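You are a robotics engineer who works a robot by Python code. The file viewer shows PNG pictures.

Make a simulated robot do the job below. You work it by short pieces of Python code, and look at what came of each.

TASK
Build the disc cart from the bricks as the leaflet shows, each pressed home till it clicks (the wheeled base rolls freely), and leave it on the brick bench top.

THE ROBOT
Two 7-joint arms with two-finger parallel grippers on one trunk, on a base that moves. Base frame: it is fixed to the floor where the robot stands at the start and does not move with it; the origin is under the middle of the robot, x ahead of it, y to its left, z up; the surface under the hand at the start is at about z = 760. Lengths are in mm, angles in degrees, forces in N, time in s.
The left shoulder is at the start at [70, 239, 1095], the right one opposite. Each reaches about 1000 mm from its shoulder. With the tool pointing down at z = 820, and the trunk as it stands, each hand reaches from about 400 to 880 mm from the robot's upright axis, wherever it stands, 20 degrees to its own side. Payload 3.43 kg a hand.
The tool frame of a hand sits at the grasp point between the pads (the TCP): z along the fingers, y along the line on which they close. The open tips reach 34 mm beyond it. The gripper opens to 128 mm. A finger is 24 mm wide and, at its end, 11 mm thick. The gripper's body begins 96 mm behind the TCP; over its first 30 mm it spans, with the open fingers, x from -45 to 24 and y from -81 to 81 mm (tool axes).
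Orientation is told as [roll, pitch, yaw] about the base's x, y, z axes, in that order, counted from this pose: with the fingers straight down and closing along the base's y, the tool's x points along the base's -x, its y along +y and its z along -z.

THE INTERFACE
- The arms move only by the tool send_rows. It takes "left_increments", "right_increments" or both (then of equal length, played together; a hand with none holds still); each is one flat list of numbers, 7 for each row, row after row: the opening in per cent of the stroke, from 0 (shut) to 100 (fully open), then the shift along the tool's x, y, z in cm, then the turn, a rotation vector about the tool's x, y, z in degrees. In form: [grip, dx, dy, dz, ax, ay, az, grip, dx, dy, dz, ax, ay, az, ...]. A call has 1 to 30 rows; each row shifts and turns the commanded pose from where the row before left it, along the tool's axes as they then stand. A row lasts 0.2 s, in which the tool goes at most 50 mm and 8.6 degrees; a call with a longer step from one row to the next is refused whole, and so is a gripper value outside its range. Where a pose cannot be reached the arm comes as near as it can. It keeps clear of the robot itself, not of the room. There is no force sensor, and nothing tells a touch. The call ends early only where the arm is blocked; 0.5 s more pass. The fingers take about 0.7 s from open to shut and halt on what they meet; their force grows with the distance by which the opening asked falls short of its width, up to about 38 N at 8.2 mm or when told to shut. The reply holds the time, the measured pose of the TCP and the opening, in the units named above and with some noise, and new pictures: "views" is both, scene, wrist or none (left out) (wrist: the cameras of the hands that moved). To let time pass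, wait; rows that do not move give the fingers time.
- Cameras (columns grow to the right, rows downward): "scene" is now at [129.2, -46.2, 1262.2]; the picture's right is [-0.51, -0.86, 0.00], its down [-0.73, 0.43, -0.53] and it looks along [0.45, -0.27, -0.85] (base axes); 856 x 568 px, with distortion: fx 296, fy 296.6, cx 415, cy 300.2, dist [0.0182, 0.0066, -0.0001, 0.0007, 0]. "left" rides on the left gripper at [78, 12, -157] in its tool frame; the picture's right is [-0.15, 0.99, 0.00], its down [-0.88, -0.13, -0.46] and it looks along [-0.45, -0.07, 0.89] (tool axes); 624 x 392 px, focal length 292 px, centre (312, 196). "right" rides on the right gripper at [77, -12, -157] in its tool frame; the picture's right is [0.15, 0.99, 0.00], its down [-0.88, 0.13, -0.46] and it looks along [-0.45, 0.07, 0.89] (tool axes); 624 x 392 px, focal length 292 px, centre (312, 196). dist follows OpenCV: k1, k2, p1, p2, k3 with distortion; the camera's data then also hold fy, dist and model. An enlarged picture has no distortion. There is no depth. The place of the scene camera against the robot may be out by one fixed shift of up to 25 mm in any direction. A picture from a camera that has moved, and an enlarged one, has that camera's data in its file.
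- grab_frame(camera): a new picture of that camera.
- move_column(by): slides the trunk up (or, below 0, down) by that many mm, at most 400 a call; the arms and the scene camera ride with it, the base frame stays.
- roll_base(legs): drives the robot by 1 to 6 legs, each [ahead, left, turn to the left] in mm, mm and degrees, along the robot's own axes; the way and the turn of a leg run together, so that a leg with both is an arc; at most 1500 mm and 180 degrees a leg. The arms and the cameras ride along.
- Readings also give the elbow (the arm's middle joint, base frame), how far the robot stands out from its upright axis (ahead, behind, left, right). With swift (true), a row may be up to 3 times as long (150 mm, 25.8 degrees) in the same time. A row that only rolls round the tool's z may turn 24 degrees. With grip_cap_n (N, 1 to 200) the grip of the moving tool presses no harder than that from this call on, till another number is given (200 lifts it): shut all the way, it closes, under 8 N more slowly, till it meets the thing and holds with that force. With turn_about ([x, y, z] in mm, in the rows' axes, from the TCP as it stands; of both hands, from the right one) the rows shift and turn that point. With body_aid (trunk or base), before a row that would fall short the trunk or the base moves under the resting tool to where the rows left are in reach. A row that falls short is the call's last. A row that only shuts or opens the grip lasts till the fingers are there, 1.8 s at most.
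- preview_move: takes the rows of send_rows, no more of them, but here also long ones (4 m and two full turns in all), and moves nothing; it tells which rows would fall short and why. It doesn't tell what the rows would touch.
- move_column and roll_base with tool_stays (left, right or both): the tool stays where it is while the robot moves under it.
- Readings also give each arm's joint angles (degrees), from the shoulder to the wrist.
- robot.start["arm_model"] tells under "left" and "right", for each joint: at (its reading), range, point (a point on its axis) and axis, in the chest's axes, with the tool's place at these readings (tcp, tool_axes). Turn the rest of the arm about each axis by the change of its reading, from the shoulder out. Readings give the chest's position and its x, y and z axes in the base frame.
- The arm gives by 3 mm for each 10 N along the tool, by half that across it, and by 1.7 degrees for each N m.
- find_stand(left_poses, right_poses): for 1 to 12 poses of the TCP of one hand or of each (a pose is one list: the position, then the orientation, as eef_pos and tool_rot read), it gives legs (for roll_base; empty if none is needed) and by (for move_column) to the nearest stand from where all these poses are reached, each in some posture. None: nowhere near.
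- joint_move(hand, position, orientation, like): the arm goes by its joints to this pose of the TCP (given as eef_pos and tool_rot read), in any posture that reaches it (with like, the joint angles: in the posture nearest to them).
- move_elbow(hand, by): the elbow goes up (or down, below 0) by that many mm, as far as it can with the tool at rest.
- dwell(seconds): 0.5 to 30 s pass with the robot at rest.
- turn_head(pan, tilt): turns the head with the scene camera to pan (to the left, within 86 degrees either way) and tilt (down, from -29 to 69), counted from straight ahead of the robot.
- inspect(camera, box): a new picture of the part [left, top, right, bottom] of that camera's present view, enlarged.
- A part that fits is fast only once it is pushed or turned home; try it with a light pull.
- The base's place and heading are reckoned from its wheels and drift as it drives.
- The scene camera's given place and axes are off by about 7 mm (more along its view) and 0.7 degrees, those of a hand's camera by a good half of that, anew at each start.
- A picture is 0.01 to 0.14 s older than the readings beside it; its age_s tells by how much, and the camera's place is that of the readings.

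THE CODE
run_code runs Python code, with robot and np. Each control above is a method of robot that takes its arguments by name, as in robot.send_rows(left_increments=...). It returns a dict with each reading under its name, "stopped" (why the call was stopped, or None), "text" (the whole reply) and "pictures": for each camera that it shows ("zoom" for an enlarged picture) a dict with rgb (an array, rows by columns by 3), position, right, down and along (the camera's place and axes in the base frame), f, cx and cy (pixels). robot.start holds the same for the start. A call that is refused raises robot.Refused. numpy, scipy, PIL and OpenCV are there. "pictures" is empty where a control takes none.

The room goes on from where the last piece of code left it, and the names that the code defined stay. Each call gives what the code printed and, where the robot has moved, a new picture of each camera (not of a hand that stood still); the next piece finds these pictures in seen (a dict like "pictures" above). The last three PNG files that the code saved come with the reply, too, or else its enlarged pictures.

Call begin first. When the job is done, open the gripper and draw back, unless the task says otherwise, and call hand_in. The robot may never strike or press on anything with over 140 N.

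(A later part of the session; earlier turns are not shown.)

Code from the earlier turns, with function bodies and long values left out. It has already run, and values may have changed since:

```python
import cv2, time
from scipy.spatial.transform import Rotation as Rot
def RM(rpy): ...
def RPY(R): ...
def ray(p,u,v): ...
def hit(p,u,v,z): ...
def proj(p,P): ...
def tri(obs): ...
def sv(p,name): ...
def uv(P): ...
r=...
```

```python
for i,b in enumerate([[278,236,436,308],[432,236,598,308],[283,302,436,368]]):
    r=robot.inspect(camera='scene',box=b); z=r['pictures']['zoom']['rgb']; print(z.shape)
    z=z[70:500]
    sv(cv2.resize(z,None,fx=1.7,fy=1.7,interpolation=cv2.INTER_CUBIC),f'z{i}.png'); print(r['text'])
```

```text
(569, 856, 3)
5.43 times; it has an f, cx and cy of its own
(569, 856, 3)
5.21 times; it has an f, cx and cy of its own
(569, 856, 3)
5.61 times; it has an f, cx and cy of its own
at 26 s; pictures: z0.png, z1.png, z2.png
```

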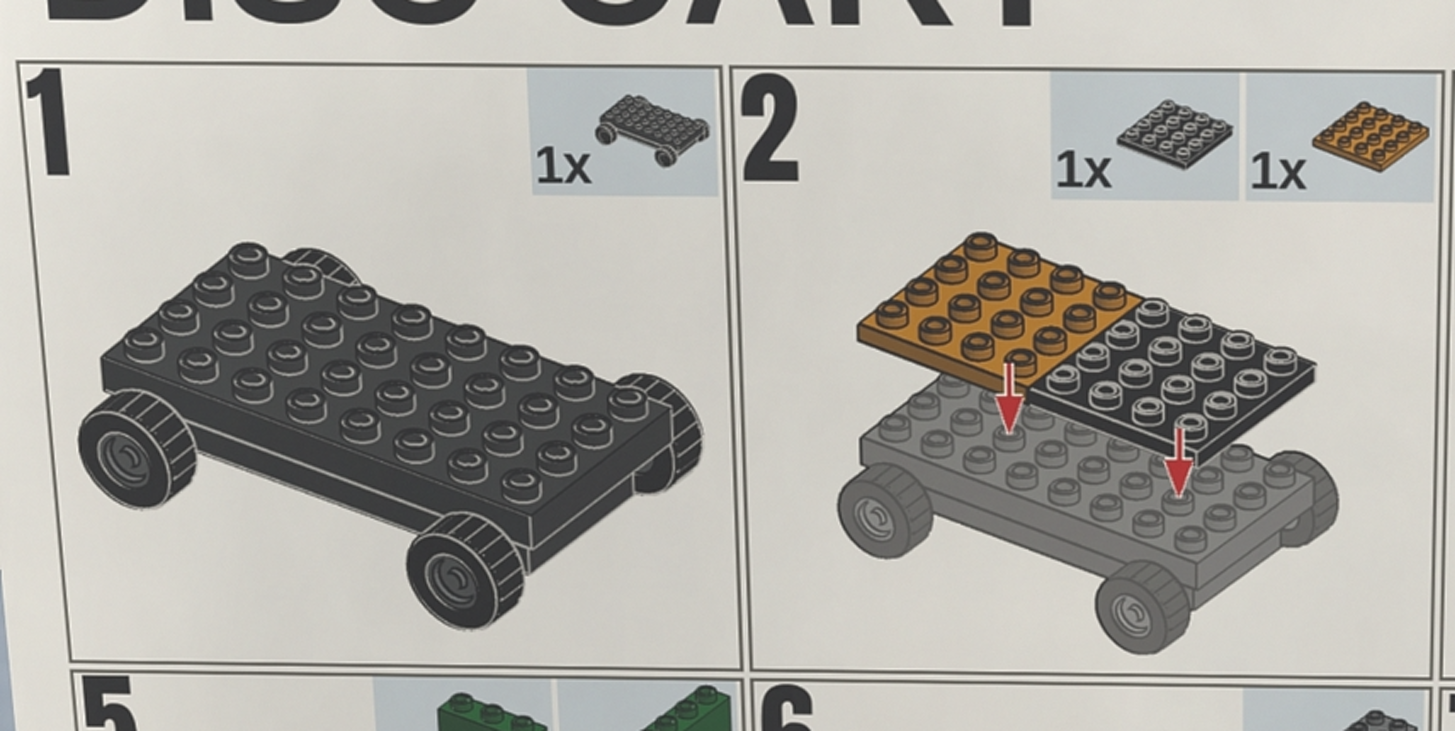

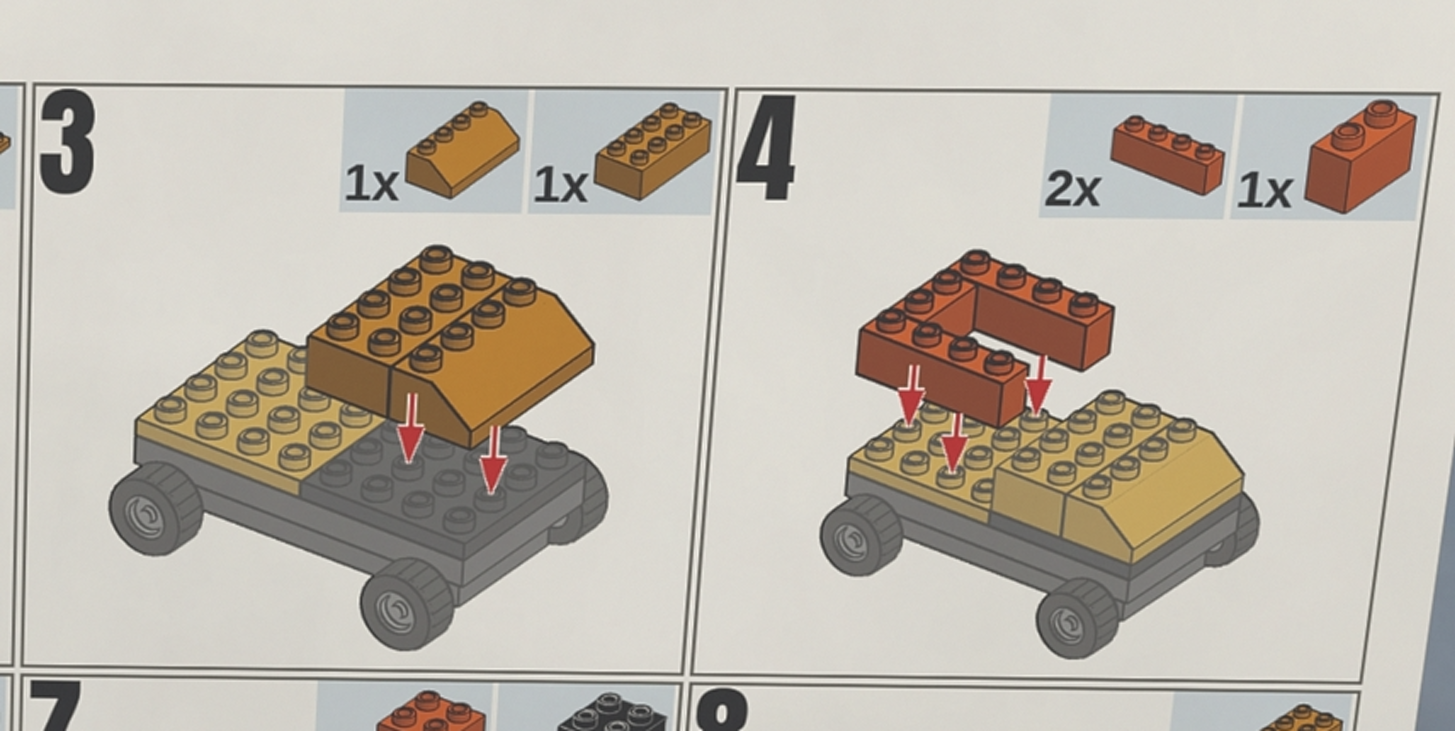

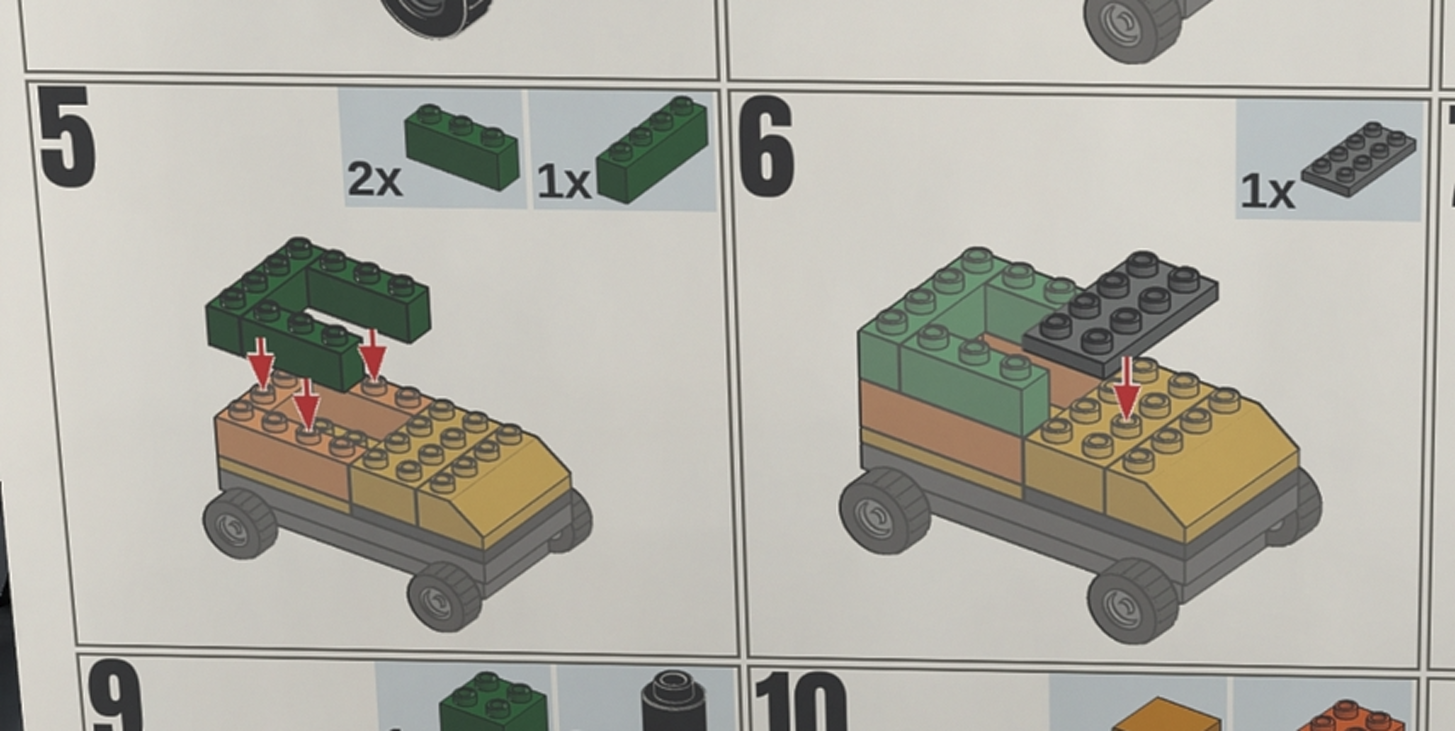

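```python
r=robot.move_column(by=200,tool_stays='both')
r=robot.roll_base(legs=[[-60,480,0]]); print(r['text'])
r=robot.turn_head(pan=0,tilt=50)
print(uv(list(r['robot x, y, heading'])))
```

```text
time: 32.6
left_eef_pos: [450.4, -128.1, 1217.5]
left_tool_rot: [-0.1, 0.0, -19.9]
left_width: 128.1
left_joint angles: [120.1, 9.4, -97.7, 79.7, -60.5, 93.0, -110.9]
left_elbow: [411.1, 208.3, 1423.1]
right_eef_pos: [193.2, -439.5, 1213.2]
right_tool_rot: [-0.2, 0.1, -20.0]
right_width: 127.8
right_joint angles: [-15.3, 124.1, 30.4, 113.6, -55.6, 86.8, -143.6]
right_elbow: [-143.0, -507.8, 1447.7]
trunk travel left (down, up): [-692.0, 248.0]
robot x, y, heading: [-96.2, 94.6, -20.0]
stands out: [644.0, 299.0, 352.0, 671.0]
chest position: [-93.9, 97.3, 1212.6]
chest axes: [[0.9403, -0.3403, -0.0033], [0.3403, 0.9403, -0.0015], [0.0037, 0.0003, 1.0]]
head pan, tilt: [0.0, 42.1]
[-124.43   52.4   -19.8 ]
at 34 s; pictures: scene, right, left
```

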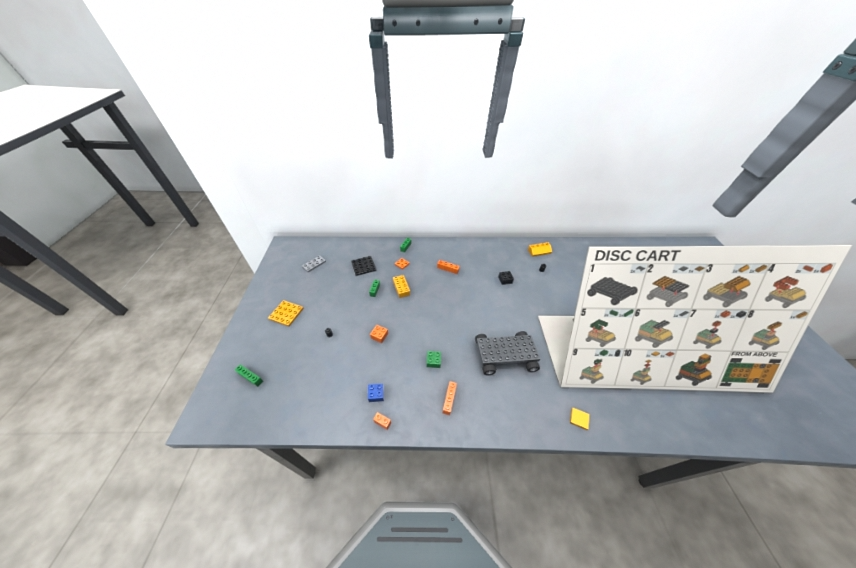

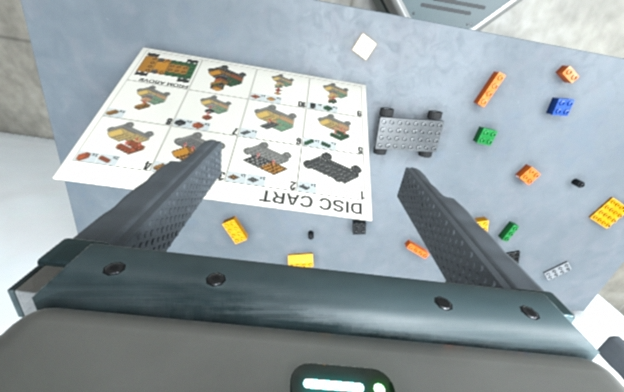

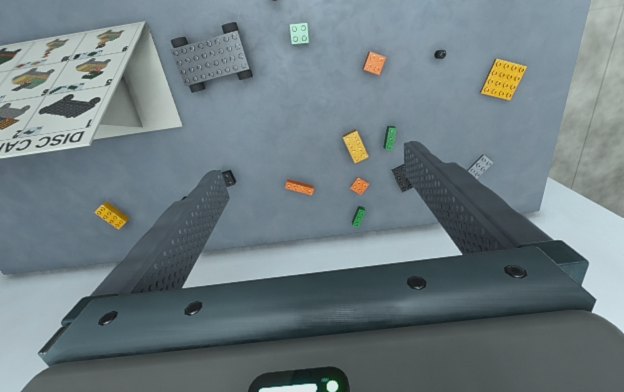

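```python
TW=Rot.from_euler('z',20,degrees=True).as_matrix()
G={'left':100.,'right':100.}
st={}
def upd(r):
    for k,v in r.items():
        if k not in('pictures','text'): st[k]=v
    if r.get('stopped'): print('STOPPED:',r['stopped'])
    return r
def pose(h,r=None):
    r=r or st
    return TW@np.array(r[h+'_eef_pos'],float), TW@RM(r[h+'_tool_rot'])
def cam(p):
    q=dict(p)
    for k in('position','right','down','along'): q[k]=TW@np.array(p[k],float)
    return q
def Y(yaw,pitch=0,roll=0): return RM([roll,pitch,yaw])
def show(h):
    P,R=pose(h); print(h,'P',P,'rpy',RPY(R),'w',st[h+'_width'],'q',st[h+'_joint angles'],'elb',TW@np.array(st[h+'_elbow']))
def mkrows(P0,Ra,P1,Rb,g,v=40,w=8,nmin=1):
    rv=Rot.from_matrix(Ra.T@Rb).as_rotvec()
    n=int(max(nmin,np.ceil(np.linalg.norm(P1-P0)/v),np.ceil(np.degrees(np.linalg.norm(rv))/w)))
    rows=[];Rc=Ra.copy();dR=Rot.from_rotvec(rv/n).as_matrix()
    for i in range(n):
        d=Rc.T@(P1-P0)/n
        rows.append([g,*(d/10),*np.degrees(rv/n)]);Rc=Rc@dR
    return rows
def send(h,rows,**kw):
    for i in range(0,len(rows),30):
        r=upd(robot.send_rows(**{h+'_increments':[float(x) for row in rows[i:i+30] for x in row]},**kw))
        if r.get('stopped') or 'short' in r['text']: print(r['text']); break
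    return r
rs=[upd(robot.dwell(seconds=0.5)) for i in range(8)]
for r in rs: print(r['left_eef_pos'],r['left_tool_rot'],r['left_width'],r['chest position'])
for i in range(4):
    r=robot.grab_frame(camera='left'); p=r['pictures']['left']; print(p['position'],p['along']*1000,p['right']*1000)
print(r.keys()); print(r['text'])
r=robot.inspect(camera='left',box=[150,0,290,100]); print({k:v for k,v in r['pictures']['zoom'].items() if k!='rgb'})
```

```text
[449.5, -130.5, 1218.3] [0.1, 0.1, -19.9] 128.1 [-94.8, 93.9, 1211.4]
[449.5, -130.4, 1218.3] [0.1, 0.1, -19.9] 128.1 [-94.8, 93.9, 1211.4]
[449.6, -130.4, 1218.3] [0.1, 0.1, -19.9] 128.1 [-94.8, 94.0, 1211.4]
[449.6, -130.4, 1218.3] [0.1, 0.1, -19.9] 128.1 [-94.8, 94.0, 1211.4]
[449.6, -130.4, 1218.3] [0.1, 0.1, -19.9] 128.1 [-94.8, 94.0, 1211.4]
[449.6, -130.4, 1218.3] [0.1, 0.1, -19.9] 128.1 [-94.8, 94.0, 1211.4]
[449.6, -130.4, 1218.3] [0.1, 0.1, -19.9] 128.1 [-94.8, 94.0, 1211.4]
[449.6, -130.4, 1218.3] [0.1, 0.1, -19.9] 128.1 [-94.8, 94.0, 1211.4]
[ 381.5  -94.7 1374.6] [ 400.3 -213.4 -891.2] [474.6 880.1   2.5]
[ 381.5  -94.7 1374.6] [ 400.3 -213.4 -891.2] [474.6 880.1   2.5]
[ 381.5  -94.7 1374.6] [ 400.3 -213.4 -891.2] [474.6 880.1   2.5]
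[ 381.5  -94.7 1374.6] [ 400.3 -213.4 -891.2] [474.6 880.1   2.5]
dict_keys(['stopped', 'text', 'taken', 'pictures'])
taken
{'position': array([ 381.5,  -94.7, 1374.6]), 'right': array([0.47, 0.88, 0.  ]), 'down': array([ 0.78, -0.42,  0.45]), 'along': array([ 0.4 , -0.21, -0.89]), 'f': 1146.3, 'cx': 672.6, 'cy': 768.3, 'age_s': 0.034}
at 38 s; pictures: scene, 045_zoom.png
```

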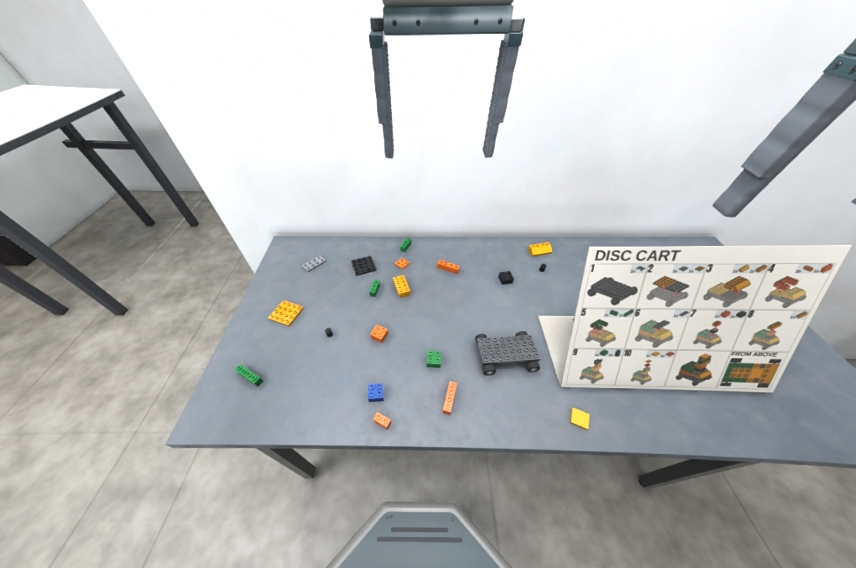

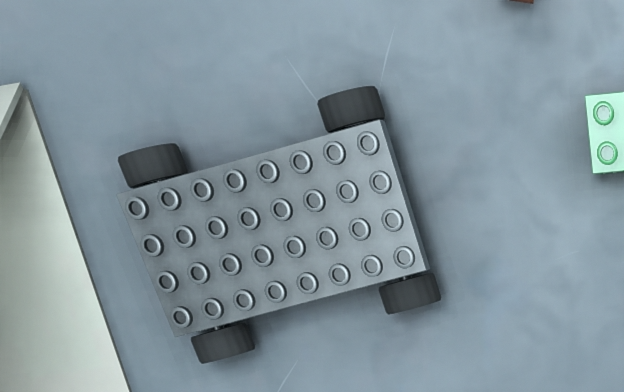

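```python
def go(h,P,R=None,g=None,v=40,w=8,nmin=1,**kw):
    P0,Ra=pose(h)
    if R is None: R=Ra
    if g is not None: G[h]=float(g)
    return send(h,mkrows(P0,Ra,np.array(P,float),R,G[h],v,w,nmin),**kw)
def prev(h,P,R):
    P0,Ra=pose(h)
    rows=mkrows(P0,Ra,np.array(P,float),R,G[h],150,20)
    r=robot.preview_move(**{h+'_increments':[float(x) for row in rows for x in row]}); return r['text']
print(prev('left',[430,-100,900],Y(0)))
go('left',[430,-100,900],Y(0)); show('left'); show('right')
```

```text
every row is in reach
left P [432.13 -98.44 899.7 ] rpy [0.1 0.1 0.1] w 128.1 q [96.8, -6.8, -111.5, 80.8, -79.3, 69.3, -95.6] elb [ 361.01  216.53 1251.7 ]
right P [ 330.59 -349.83 1212.  ] rpy [ 0.2  0.1 -0. ] w 127.8 q [-15.3, 124.1, 30.4, 113.9, -55.6, 86.6, -143.3] elb [  38.   -529.22 1448.4 ]
at 41 s; pictures: scene, left
```

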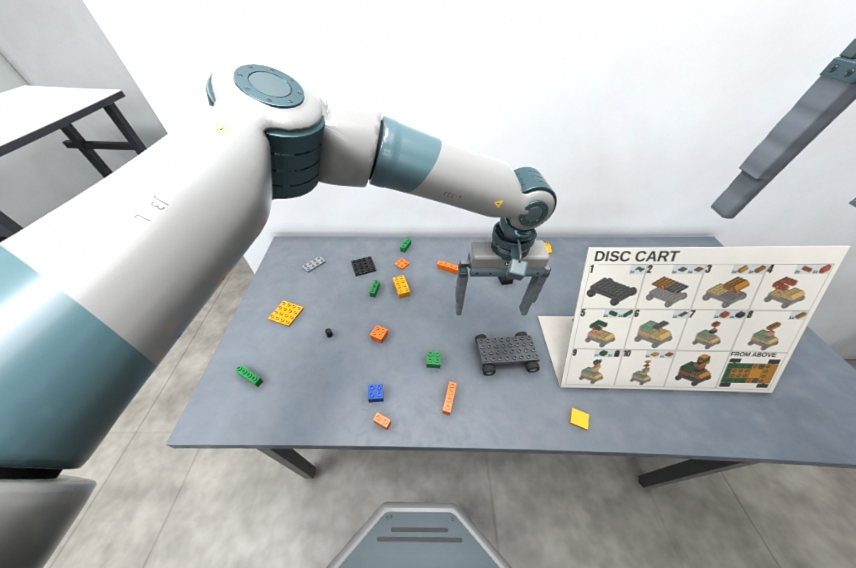

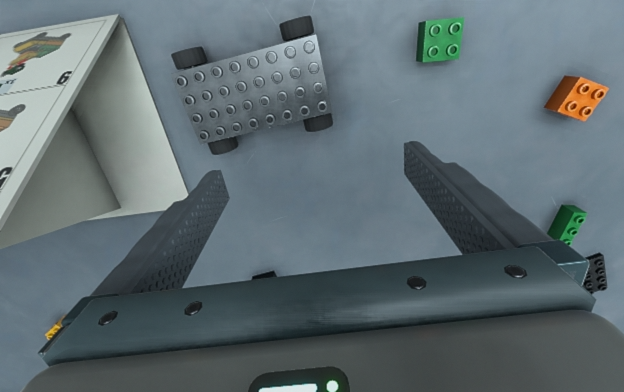

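```python
for i in range(3):
    upd(robot.dwell(seconds=0.5)); show('left')
def zoom(c,box):
    r=robot.inspect(camera=c,box=[int(round(b)) for b in box]); return cam(r['pictures']['zoom'])
def grab(c):
    return cam(robot.grab_frame(camera=c)['pictures'][c])
z=zoom('left',[150,10,370,150]); sv(cv2.resize(z['rgb'],None,fx=2,fy=2,interpolation=cv2.INTER_CUBIC),'a.png')
z2=zoom('left',[250,30,354,95]); sv(cv2.resize(z2['rgb'],None,fx=2,fy=2,interpolation=cv2.INTER_CUBIC),'b.png')
print({k:v for k,v in z.items() if k!='rgb'})
print({k:v for k,v in z2.items() if k!='rgb'})
P,R=pose('left'); print(R.T@(z['position']-P), R.T@z['right'],R.T@z['down'],R.T@z['along'])
```

```text
left P [431.97 -98.29 899.8 ] rpy [0.1 0.1 0.1] w 128.1 q [96.8, -6.8, -111.5, 80.8, -79.2, 69.3, -95.6] elb [ 361.01  216.53 1251.7 ]
left P [432.06 -98.25 899.8 ] rpy [0.1 0.1 0.1] w 128.1 q [96.8, -6.8, -111.5, 80.8, -79.2, 69.3, -95.6] elb [ 361.01  216.53 1251.7 ]
left P [432.06 -98.25 899.8 ] rpy [0.1 0.1 0.1] w 128.1 q [96.8, -6.8, -111.5, 80.8, -79.2, 69.3, -95.6] elb [ 361.01  216.53 1251.7 ]
{'position': array([ 355.31,  -87.66, 1056.6 ]), 'right': array([0.14, 0.99, 0.  ]), 'down': array([ 0.88, -0.13,  0.45]), 'along': array([ 0.45, -0.06, -0.89]), 'f': 818.8, 'cx': 457.6, 'cy': 520.8, 'age_s': 0.049}
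{'position': array([ 355.31,  -87.66, 1056.6 ]), 'right': array([0.14, 0.99, 0.  ]), 'down': array([ 0.88, -0.13,  0.45]), 'along': array([ 0.45, -0.06, -0.89]), 'f': 1754.6, 'cx': 372.0, 'cy': 997.0, 'age_s': 0.049}
[  77.01   11.   -156.65] [-0.15  0.99  0.  ] [-0.88 -0.13 -0.46] [-0.45 -0.07  0.89]
at 42 s; pictures: scene, a.png, b.png
```

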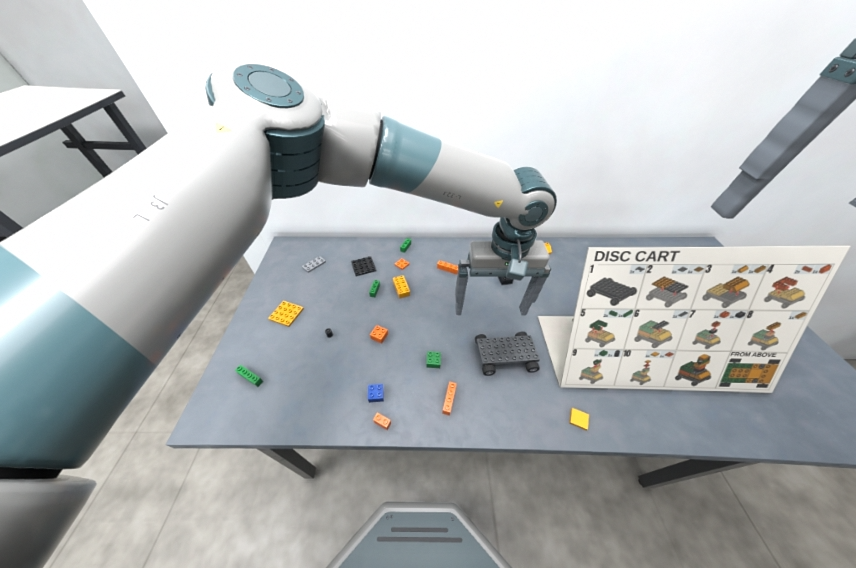

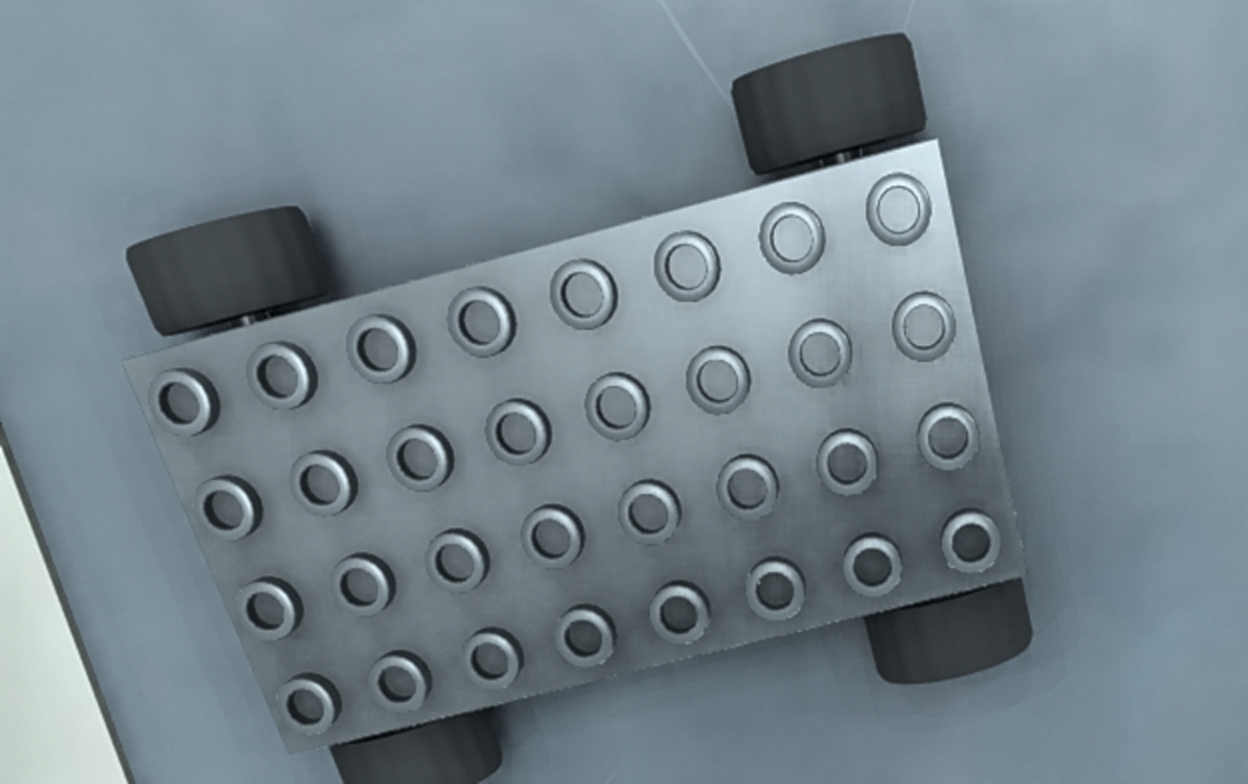

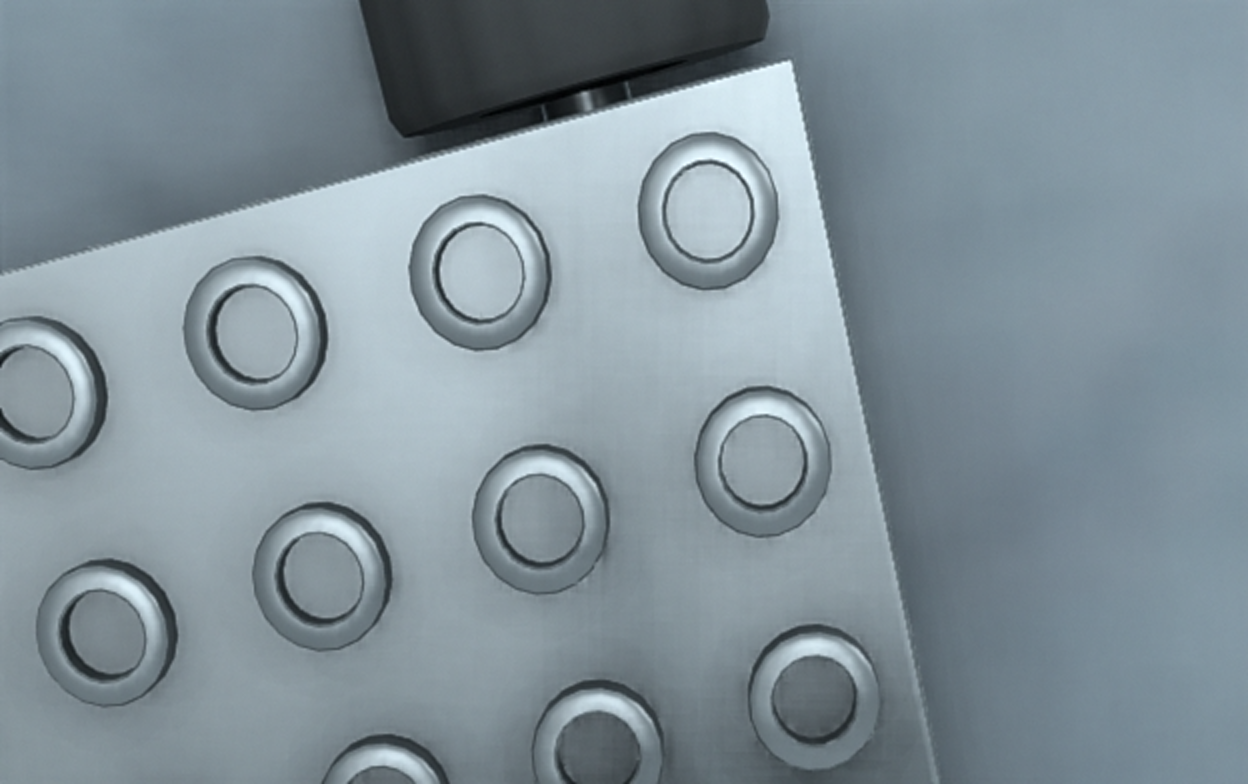

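```python
L=cam(seen['left']) if 'left' in seen else grab('left')
L=grab('left'); Sc=cam(seen['scene'])
print(tri([(Sc,433,357),(L,441,38)]), tri([(Sc,379,331),(L,585,98)]))
px=dict(g14=(249,372),y44=(285,312),gr24=(314,263),k44=(363,265),g13a=(405,243),o22p=(402,263),g13b=(375,286),y24a=(401,284),o14a=(448,264),k22=(506,276),slope=(540,246),r1=(543,266),r2=(329,331),o22=(379,331),g22=(433,357),blue=(376,391),o12=(382,419),o14b=(450,396),tile=(580,418),cart=(507,349))
for k,(u,v) in px.items(): print(k,hit(Sc,u,v,778))
print('corners',hit(Sc,167,445,760),hit(Sc,274,236,760),hit(Sc,720,237,760),hit(Sc,539,317,760),hit(Sc,561,386,760))
A=hit(z,898/2,208/2,795);B=hit(z,184/2,401/2,795);C=hit(z,970/2,541/2,795);print(A,B,C,np.linalg.norm(A-B)/7,np.linalg.norm(A-C)/3)
```

```text
(array([363.14,  15.28, 789.46]), [array([-0.3, -0.3]), array([-1. , -0.7])]) (array([429.91, 142.67, 792.16]), [array([0.3, 0.7]), array([1.3, 1.5])])
g14 [332.04 428.42 778.  ]
y44 [501.25 396.17 778.  ]
gr24 [687.39 361.26 778.  ]
k44 [678.66 212.35 778.  ]
g13a [780.77  88.39 778.  ]
o22p [687.24  95.37 778.  ]
g13b [593.19 168.85 778.  ]
y24a [600.79  95.71 778.  ]
o14a [682.57 -43.34 778.  ]
k22 [ 631.75 -207.48  778.  ]
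slope [ 764.  -340.4  778. ]
r1 [ 672.86 -324.98  778.  ]
r2 [441.52 270.17 778.  ]
o22 [441.33 145.61 778.  ]
g22 [368.7   13.83 778.  ]
blue [286.8  139.85 778.  ]
o12 [228.28 122.64 778.  ]
o14b [275.83 -18.72 778.  ]
tile [ 231.91 -276.77  778.  ]
cart [ 390.17 -162.52  778.  ]
corners [188.51 541.08 760.  ] [839.14 534.   760.  ] [ 823.08 -939.77  760.  ] [ 497.77 -272.39  760.  ] [ 306.91 -269.67  760.  ]
[354.93 -89.9  795.  ] [ 364.93 -199.31  795.  ] [402.06 -85.72 795.  ] 15.694851981681992 15.770610530178788
at 42 s; pictures: none, as the robot has not moved
```

```python
print(prev('left',[385,-140,880],Y(-84.8)))
go('left',[400,-90,900],Y(-60)); show('left')
L=grab('left')
P,R=pose('left'); print(R.T@(L['position']-P), R.T@L['right']*1000,R.T@L['along']*1000)
```

```text
every row is in reach
left P [398.08 -92.32 901.2 ] rpy [ -0.1   0.  -60.2] w 128.1 q [95.7, -4.8, -109.2, 88.4, -83.6, 70.4, -149.1] elb [ 368.28  229.61 1246.9 ]
[  79.02   12.87 -154.12] [-145.42  989.38   -0.83] [-451.05  -65.6   890.12]
at 45 s; pictures: scene, left
```

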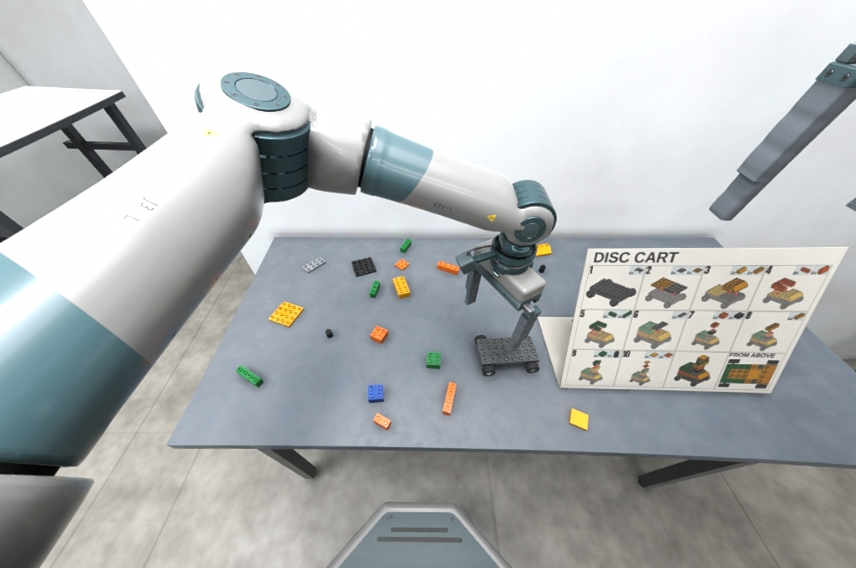

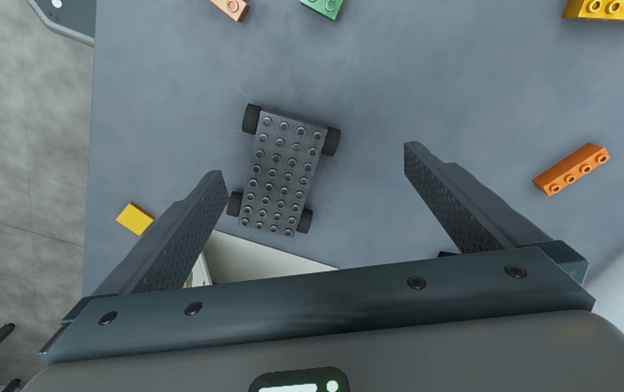

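```python
from scipy import ndimage as ndi
from scipy.optimize import least_squares
PIT=16.; SR=4.8; SRI=3.1; SH=3.6; HB=19.2; HP=6.4; CL=0.1
def T4(R=np.eye(3),t=(0,0,0)):
    T=np.eye(4);T[:3,:3]=R;T[:3,3]=t;return T
def Tz(x,y,z,yaw=0): return T4(Rot.from_euler('z',yaw,degrees=True).as_matrix(),(x,y,z))
def T6(p): return T4(Rot.from_rotvec(np.radians(p[3:6])).as_matrix(),p[:3])
def app(T,X): return np.asarray(X)@T[:3,:3].T+T[:3,3]
inv=np.linalg.inv
def desc(T): return np.r_[T[:3,3],Rot.from_matrix(T[:3,:3]).as_euler('xyz',degrees=True)]
def circ(x,y,z,r,n=20):
    a=np.arange(n)*2*np.pi/n+0.1
    return np.c_[x+r*np.cos(a),y+r*np.sin(a),np.full(n,z)],np.c_[-np.sin(a),np.cos(a),0*a]
def seg(a,b,step=1.5):
    a=np.array(a,float);b=np.array(b,float);l=np.linalg.norm(b-a);n=max(2,int(l/step))
    t=(np.arange(n)+.5)/n
    return a+t[:,None]*(b-a),np.tile((b-a)/l,(n,1))
def model(nx,ny,h,kind='brick'):
    """origin: centre of bottom face. returns dict pts,tan,tag, solids"""
    E=[];sol=[];a=nx*PIT/2-CL;b=ny*PIT/2-CL
    studs=[((i-(nx-1)/2)*PIT,(j-(ny-1)/2)*PIT) for i in range(nx) for j in range(ny)]
    if kind=='tile': studs=[]
    if kind=='slope': studs=[s for s in studs if s[0]<0]
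    for x,y in studs:
        E.append((*circ(x,y,h+SH,SR),0));E.append((*circ(x,y,h+SH,SRI,14),1));sol.append(('c',x,y,SR,h,h+SH))
    if kind=='round':
        E.append((*circ(0,0,h,a,40),2));E.append((*circ(0,0,0,a,40),3));sol.append(('c',0,0,a,0,h))
    elif kind=='slope':
        lip=SLIP
        prof=[(-a,0),(-a,h),(0,h),(a,lip),(a,0)]
        for k,(x,z_) in enumerate(prof):
            x2,z2=prof[(k+1)%5]
            E.append((*seg((x,-b,z_),(x,b,z_)),3 if z_==0 else 2))
            for y in(-b,b): E.append((*seg((x,y,z_),(x2,y,z2)),3 if z_==0 and z2==0 else 2))
        n=np.array([h-lip,0,a]);n=n/np.linalg.norm(n)
        sol.append(('p',np.array([[1,0,0],[-1,0,0],[0,1,0],[0,-1,0],[0,0,1],[0,0,-1],n],float),np.array([a,a,b,b,h,0,n[2]*h])))
    else:
        cs=[(-a,-b),(a,-b),(a,b),(-a,b)]
        for k in range(4):
            p,q=cs[k],cs[(k+1)%4]
            E.append((*seg((*p,h),(*q,h)),2))
            if kind!='base':
                E.append((*seg((*p,0),(*q,0)),3));E.append((*seg((*p,0),(*p,h)),4))
        sol.append(boxs(-a,a,-b,b,0,h))
    return dict(X=np.vstack([e[0] for e in E]),D=np.vstack([e[1] for e in E]),tag=np.concatenate([np.full(len(e[0]),e[2]) for e in E]),sol=[(np.eye(4),s) for s in sol])
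SLIP=3.6
def boxs(x0,x1,y0,y1,z0,z1): return ('p',np.array([[1,0,0],[-1,0,0],[0,1,0],[0,-1,0],[0,0,1],[0,0,-1]],float),np.array([x1,-x0,y1,-y0,z1,-z0],float))
def xf(M,T): return dict(X=app(T,M['X']),D=M['D']@T[:3,:3].T,tag=M['tag'],sol=[(T@a,s) for a,s in M['sol']])
def join(Ms): return dict(X=np.vstack([m['X'] for m in Ms]),D=np.vstack([m['D'] for m in Ms]),tag=np.concatenate([m['tag'] for m in Ms]),sol=sum([m['sol'] for m in Ms],[]))
def occl(X,C,sol,eps=0.08):
    hid=np.zeros(len(X),bool)
    for T,s in sol:
        Ti=inv(T);x=app(Ti,X);d=app(Ti,C[None])-x
        if s[0]=='p':
            num=(s[2]-eps)[None]-x@s[1].T;den=d@s[1].T;den=np.where(abs(den)<1e-9,1e-9,den);t=num/den
            lo=np.maximum(np.where(den<0,t,-1e9).max(1),0);hi=np.minimum(np.where(den>0,t,1e9).min(1),1)
        else:
            _,cx,cy,r,z0,z1=s;r=r-eps;px=x[:,0]-cx;py=x[:,1]-cy
            A=d[:,0]**2+d[:,1]**2+1e-12;B=px*d[:,0]+py*d[:,1];Cc=px*px+py*py-r*r;Dd=B*B-A*Cc
            sq=np.sqrt(np.maximum(Dd,0));ta=(z0+eps-x[:,2])/d[:,2];tb=(z1-eps-x[:,2])/d[:,2]
            lo=np.maximum(np.maximum((-B-sq)/A,np.minimum(ta,tb)),0);hi=np.minimum(np.minimum((-B+sq)/A,np.maximum(ta,tb)),1)
        hid|=hi>lo
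    return hid
def camT(p):
    R=np.c_[p['right'],p['down'],p['along']];U,_,Vt=np.linalg.svd(R);return T4(U@Vt,p['position'])
def setcam(p,T):
    q=dict(p);q['position']=T[:3,3].copy();q['right'],q['down'],q['along']=T[:3,:3].T.copy();return q
def gimg(p,sig):
    g=p.setdefault('_g',{})
    if sig not in g:
        im=np.sqrt(np.asarray(p['rgb'],np.float32)+8)*16
        g[sig]=cv2.GaussianBlur(im,(0,0),sig)
    return g[sig]
def samp(im,U):
    U=U.astype(np.float32)-.5
    return cv2.remap(im,np.ascontiguousarray(U[...,0]),np.ascontiguousarray(U[...,1]),cv2.INTER_LINEAR,borderMode=cv2.BORDER_REPLICATE)
def visible(p,Mw,extra=()):
    U=proj(p,Mw['X']);H,W=p['rgb'].shape[:2]
    ok=(U[:,0]>3)&(U[:,0]<W-3)&(U[:,1]>3)&(U[:,1]<H-3)&((Mw['X']-p['position'])@p['along']>0)
    idx=np.where(ok)[0]
    return idx[~occl(Mw['X'][idx],p['position'],Mw['sol']+list(extra))]
def match(p,X,D,rng,sig=0.8):
    U=proj(p,X);t=proj(p,X+D*.1)-U;t/=np.linalg.norm(t,axis=1)[:,None]+1e-12;N=np.c_[-t[:,1],t[:,0]]
    s=np.arange(-rng-1,rng+1.01,.25);im=gimg(p,sig)
    pr=sum(samp(im,U[:,None]+s[None,:,None]*N[:,None]+k*t[:,None]) for k in(-1,0,1))/3
    g=np.linalg.norm(pr[:,4:]-pr[:,:-4],axis=2);s=s[2:-2]
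    pk=np.zeros_like(g,bool);pk[:,1:-1]=(g[:,1:-1]>=g[:,2:])&(g[:,1:-1]>g[:,:-2])
    sc=np.where(pk,np.sqrt(g)*np.exp(-.5*(s/(rng*.7))**2),0);k=sc.argmax(1).clip(1,len(s)-2);i=np.arange(len(k))
    a,b,c_=g[i,k-1],g[i,k],g[i,k+1];off=s[k]+.25*np.clip(.5*(a-c_)/(a-2*b+c_-1e-9),-.5,.5)
    w=np.where(sc.max(1)>0,np.clip((b-2)/12,0,1),0)
    return U+off[:,None]*N,N,w
def fit(M,T,views,dof=(0,1,5),rngs=(1.5,1.0,.7,.5,.4),tags=None,ret=False):
    """refine pose T (local increments in dof). rngs in mm"""
    T=T.copy();dof=list(dof)
    for rg in rngs:
      for rep in range(2):
        Mw=xf(M,T);data=[]
        for p in views:
            idx=visible(p,Mw,p.get('occ',()))
            if tags is not None: idx=idx[np.isin(M['tag'][idx],tags)]
            if len(idx)<3: continue
            ppm=p['f']/((T[:3,3]-p['position'])@p['along'])
            U,N,w=match(p,Mw['X'][idx],Mw['D'][idx],max(1.5,rg*ppm));data.append((p,idx,U,N,w,ppm))
        def res(x,wt=True):
            q=np.zeros(6);q[dof]=x;TT=T@T6(q)
            return np.concatenate([((proj(p,app(TT,M['X'][idx]))-U)*N).sum(1)/ppm*(w if wt else 1) for p,idx,U,N,w,ppm in data])
        so=least_squares(res,np.zeros(len(dof)),loss='cauchy',f_scale=max(.1,rg/4),max_nfev=10,diff_step=None)
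        r_=res(so.x,False);q=np.zeros(6);q[dof]=so.x;T=T@T6(q)
    w=np.concatenate([d[4] for d in data]);q=((abs(r_)<.2)&(w>.2)).mean()
    if ret: return T,q,data
    return T,q
def coarse(M,T,views,rxy=6,ryaw=0,step=.7,ystep=2,sig=1.5):
    best=(-1,None);pre=[]
    Mw=xf(M,T)
    for p in views:
        idx=visible(p,Mw,p.get('occ',()))
        if len(idx)>500: idx=idx[np.random.RandomState(0).permutation(len(idx))[:500]]
        im=gimg(p,1.0);gx=cv2.Sobel(im,cv2.CV_32F,1,0)/8;gy=cv2.Sobel(im,cv2.CV_32F,0,1)/8
        J=np.dstack([(gx*gx).sum(2),(gx*gy).sum(2),(gy*gy).sum(2)]);m=np.sqrt(J[...,0]+J[...,2]);J=J/(m*m+36)[...,None]
        ppm=p['f']/((T[:3,3]-p['position'])@p['along'])
        pre.append((p,idx,cv2.GaussianBlur(J,(0,0),max(.6,ppm*step*.45))))
    g=np.arange(-rxy,rxy+.01,step);off=np.array([(a,b,0) for a in g for b in g])@T[:3,:3].T
    for yw in np.arange(-ryaw,ryaw+.01,ystep):
        TT=T@Tz(0,0,0,yw);sc=0
        for p,idx,J in pre:
            if not len(idx): continue
            X=app(TT,M['X'][idx]);D=M['D'][idx]@TT[:3,:3].T;t=proj(p,X+D*.1)-proj(p,X);t/=np.linalg.norm(t,axis=1)[:,None]
            wv=np.c_[t[:,1]**2-.5*t[:,0]**2,-3*t[:,0]*t[:,1],t[:,0]**2-.5*t[:,1]**2]
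            sc=sc+(samp(J,proj(p,X[None]+off[:,None]))*wv[None]).sum((1,2))
        k=sc.argmax()
        if sc[k]>best[0]: TT=TT.copy();TT[:3,3]+=off[k];best=(sc[k],TT)
    return best[1]
def draw(p,items,name=None,k=2):
    im=cv2.resize(np.asarray(p['rgb']).astype(np.uint8),None,fx=k,fy=k,interpolation=cv2.INTER_CUBIC)
    Ms=[xf(M,T) for M,T in items];allsol=sum([m['sol'] for m in Ms],[])
    for Mw,col in zip(Ms,[(255,0,0),(0,255,255),(255,0,255)]):
        idx=visible(p,dict(Mw,sol=allsol),p.get('occ',()))
        for u in proj(p,Mw['X'][idx]): cv2.circle(im,(int((u[0]*k-.5)*16),int((u[1]*k-.5)*16)),14,col,-1,cv2.LINE_AA,4)
    if name: sv(im,name)
    return im
BASE=xf(model(8,4,9.6,'base'),Tz(0,0,-9.6))   # origin on the top face
A=hit(z,898/2,208/2,791);B=hit(z,184/2,401/2,791);C=hit(z,970/2,541/2,791)
Tc=Tz(*((B+C)/2-[0,0,SH]),np.degrees(np.arctan2(*(B-A)[[1,0]])))
t0=time.time();Tc=coarse(BASE,Tc,[z],3,2,ystep=1);Tc,q=fit(BASE,Tc,[z],dof=range(6));print(desc(Tc),q,time.time()-t0)
draw(z,[(BASE,Tc)],'a.png');draw(z2,[(BASE,Tc)],'b.png');
```

```text
[ 384.2  -143.65  787.4     0.1    -0.59  -84.87] 0.6400894187779433 0.31584739685058594
at 45 s; pictures: a.png, b.png
```

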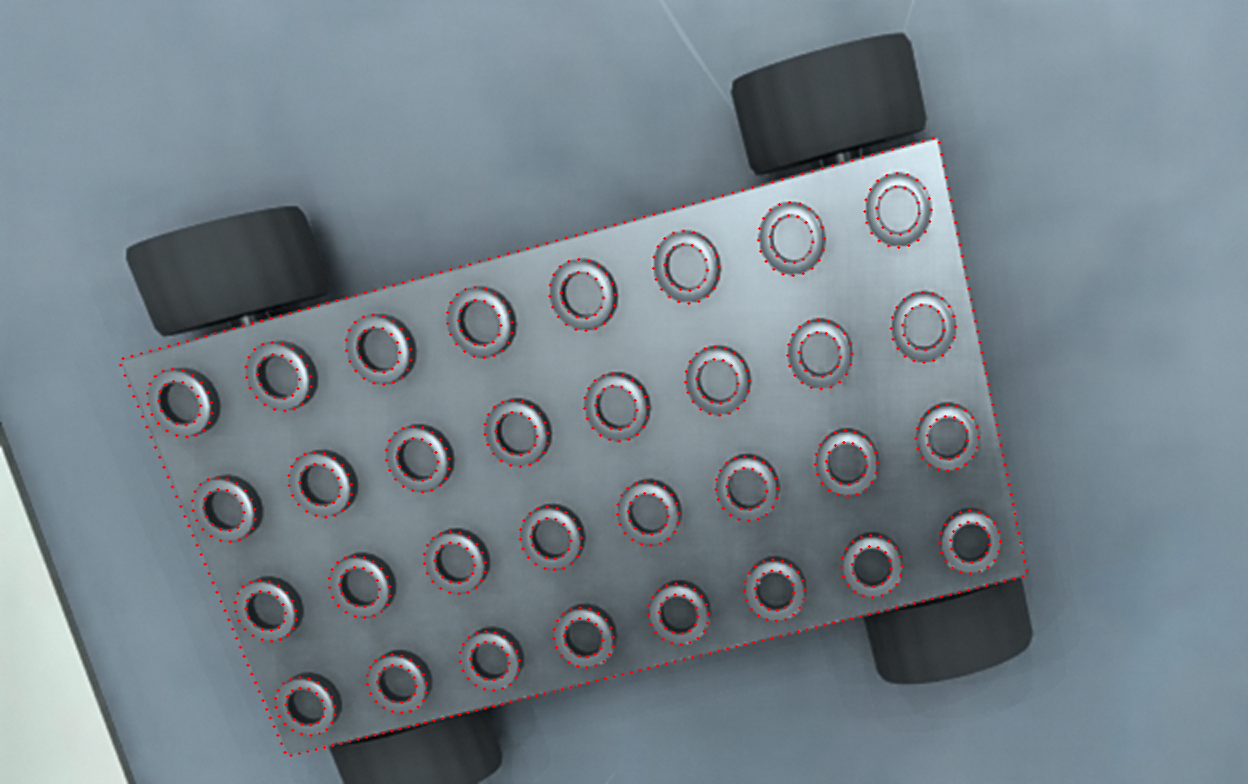

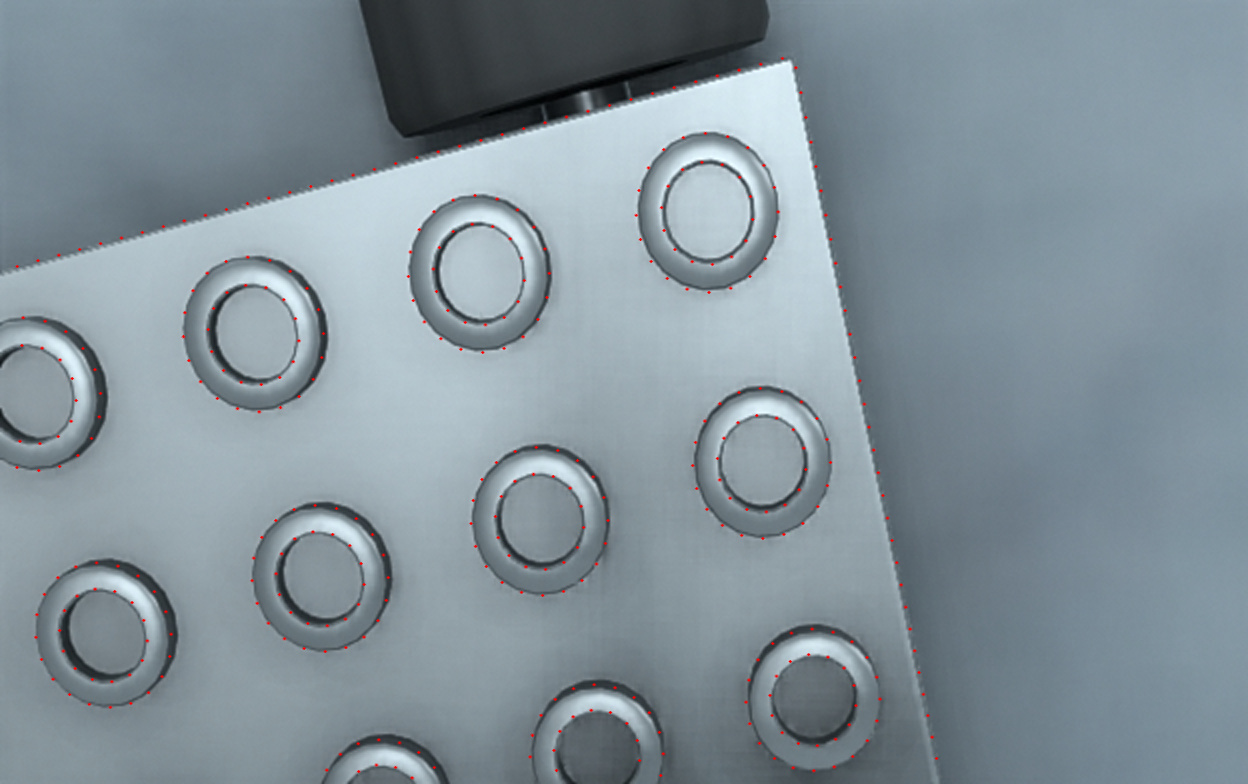

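```python
def rawcam(c):  # camera data only
    return grab(c)
def boxfor(p,X,m=6,minw=104):
    U=proj(p,X);H,W=p['rgb'].shape[:2]
    lo=U.min(0)-m;hi=U.max(0)+m;c_=(lo+hi)/2;w=max(hi[0]-lo[0],(hi[1]-lo[1])*W/H,minw*W/624);w=min(w,W);h=w*H/W
    l=np.clip(c_[0]-w/2,0,W-w);t=np.clip(c_[1]-h/2,0,H-h)
    return [l,t,l+w,t+h]
def lookat(c,M,T,m=6):
    f=grab(c);p=zoom(c,boxfor(f,app(T,M['X']),m));p['st']=dict(st);p['full']=f
    return p
z['st']=None
cal=[]
p=lookat('left',BASE,Tc);T=coarse(BASE,Tc,[p],7,2,ystep=1);T,q=fit(BASE,T,[p],dof=range(6));print(desc(T),q)
go('left',[385,-135,880],Y(-84.8)); show('left')
p=lookat('left',BASE,Tc);T=coarse(BASE,Tc,[p],7,2,ystep=1);T,q=fit(BASE,T,[p],dof=range(6));print(desc(T),q)
draw(p,[(BASE,T)],'a.png');
```

```text
[ 383.19 -142.26  783.5    -0.14    0.46  -84.8 ] 0.5163934426229508
left P [ 384.59 -132.13  878.9 ] rpy [  0.2  -0.2 -84.5] w 128.1 q [89.5, -9.3, -105.1, 83.4, -89.2, 74.8, -171.8] elb [ 360.24  197.31 1199.3 ]
[ 381.95 -143.84  786.42    0.65   -0.21  -84.83] 0.5521609538002981
at 46 s; pictures: scene, left, a.png
```

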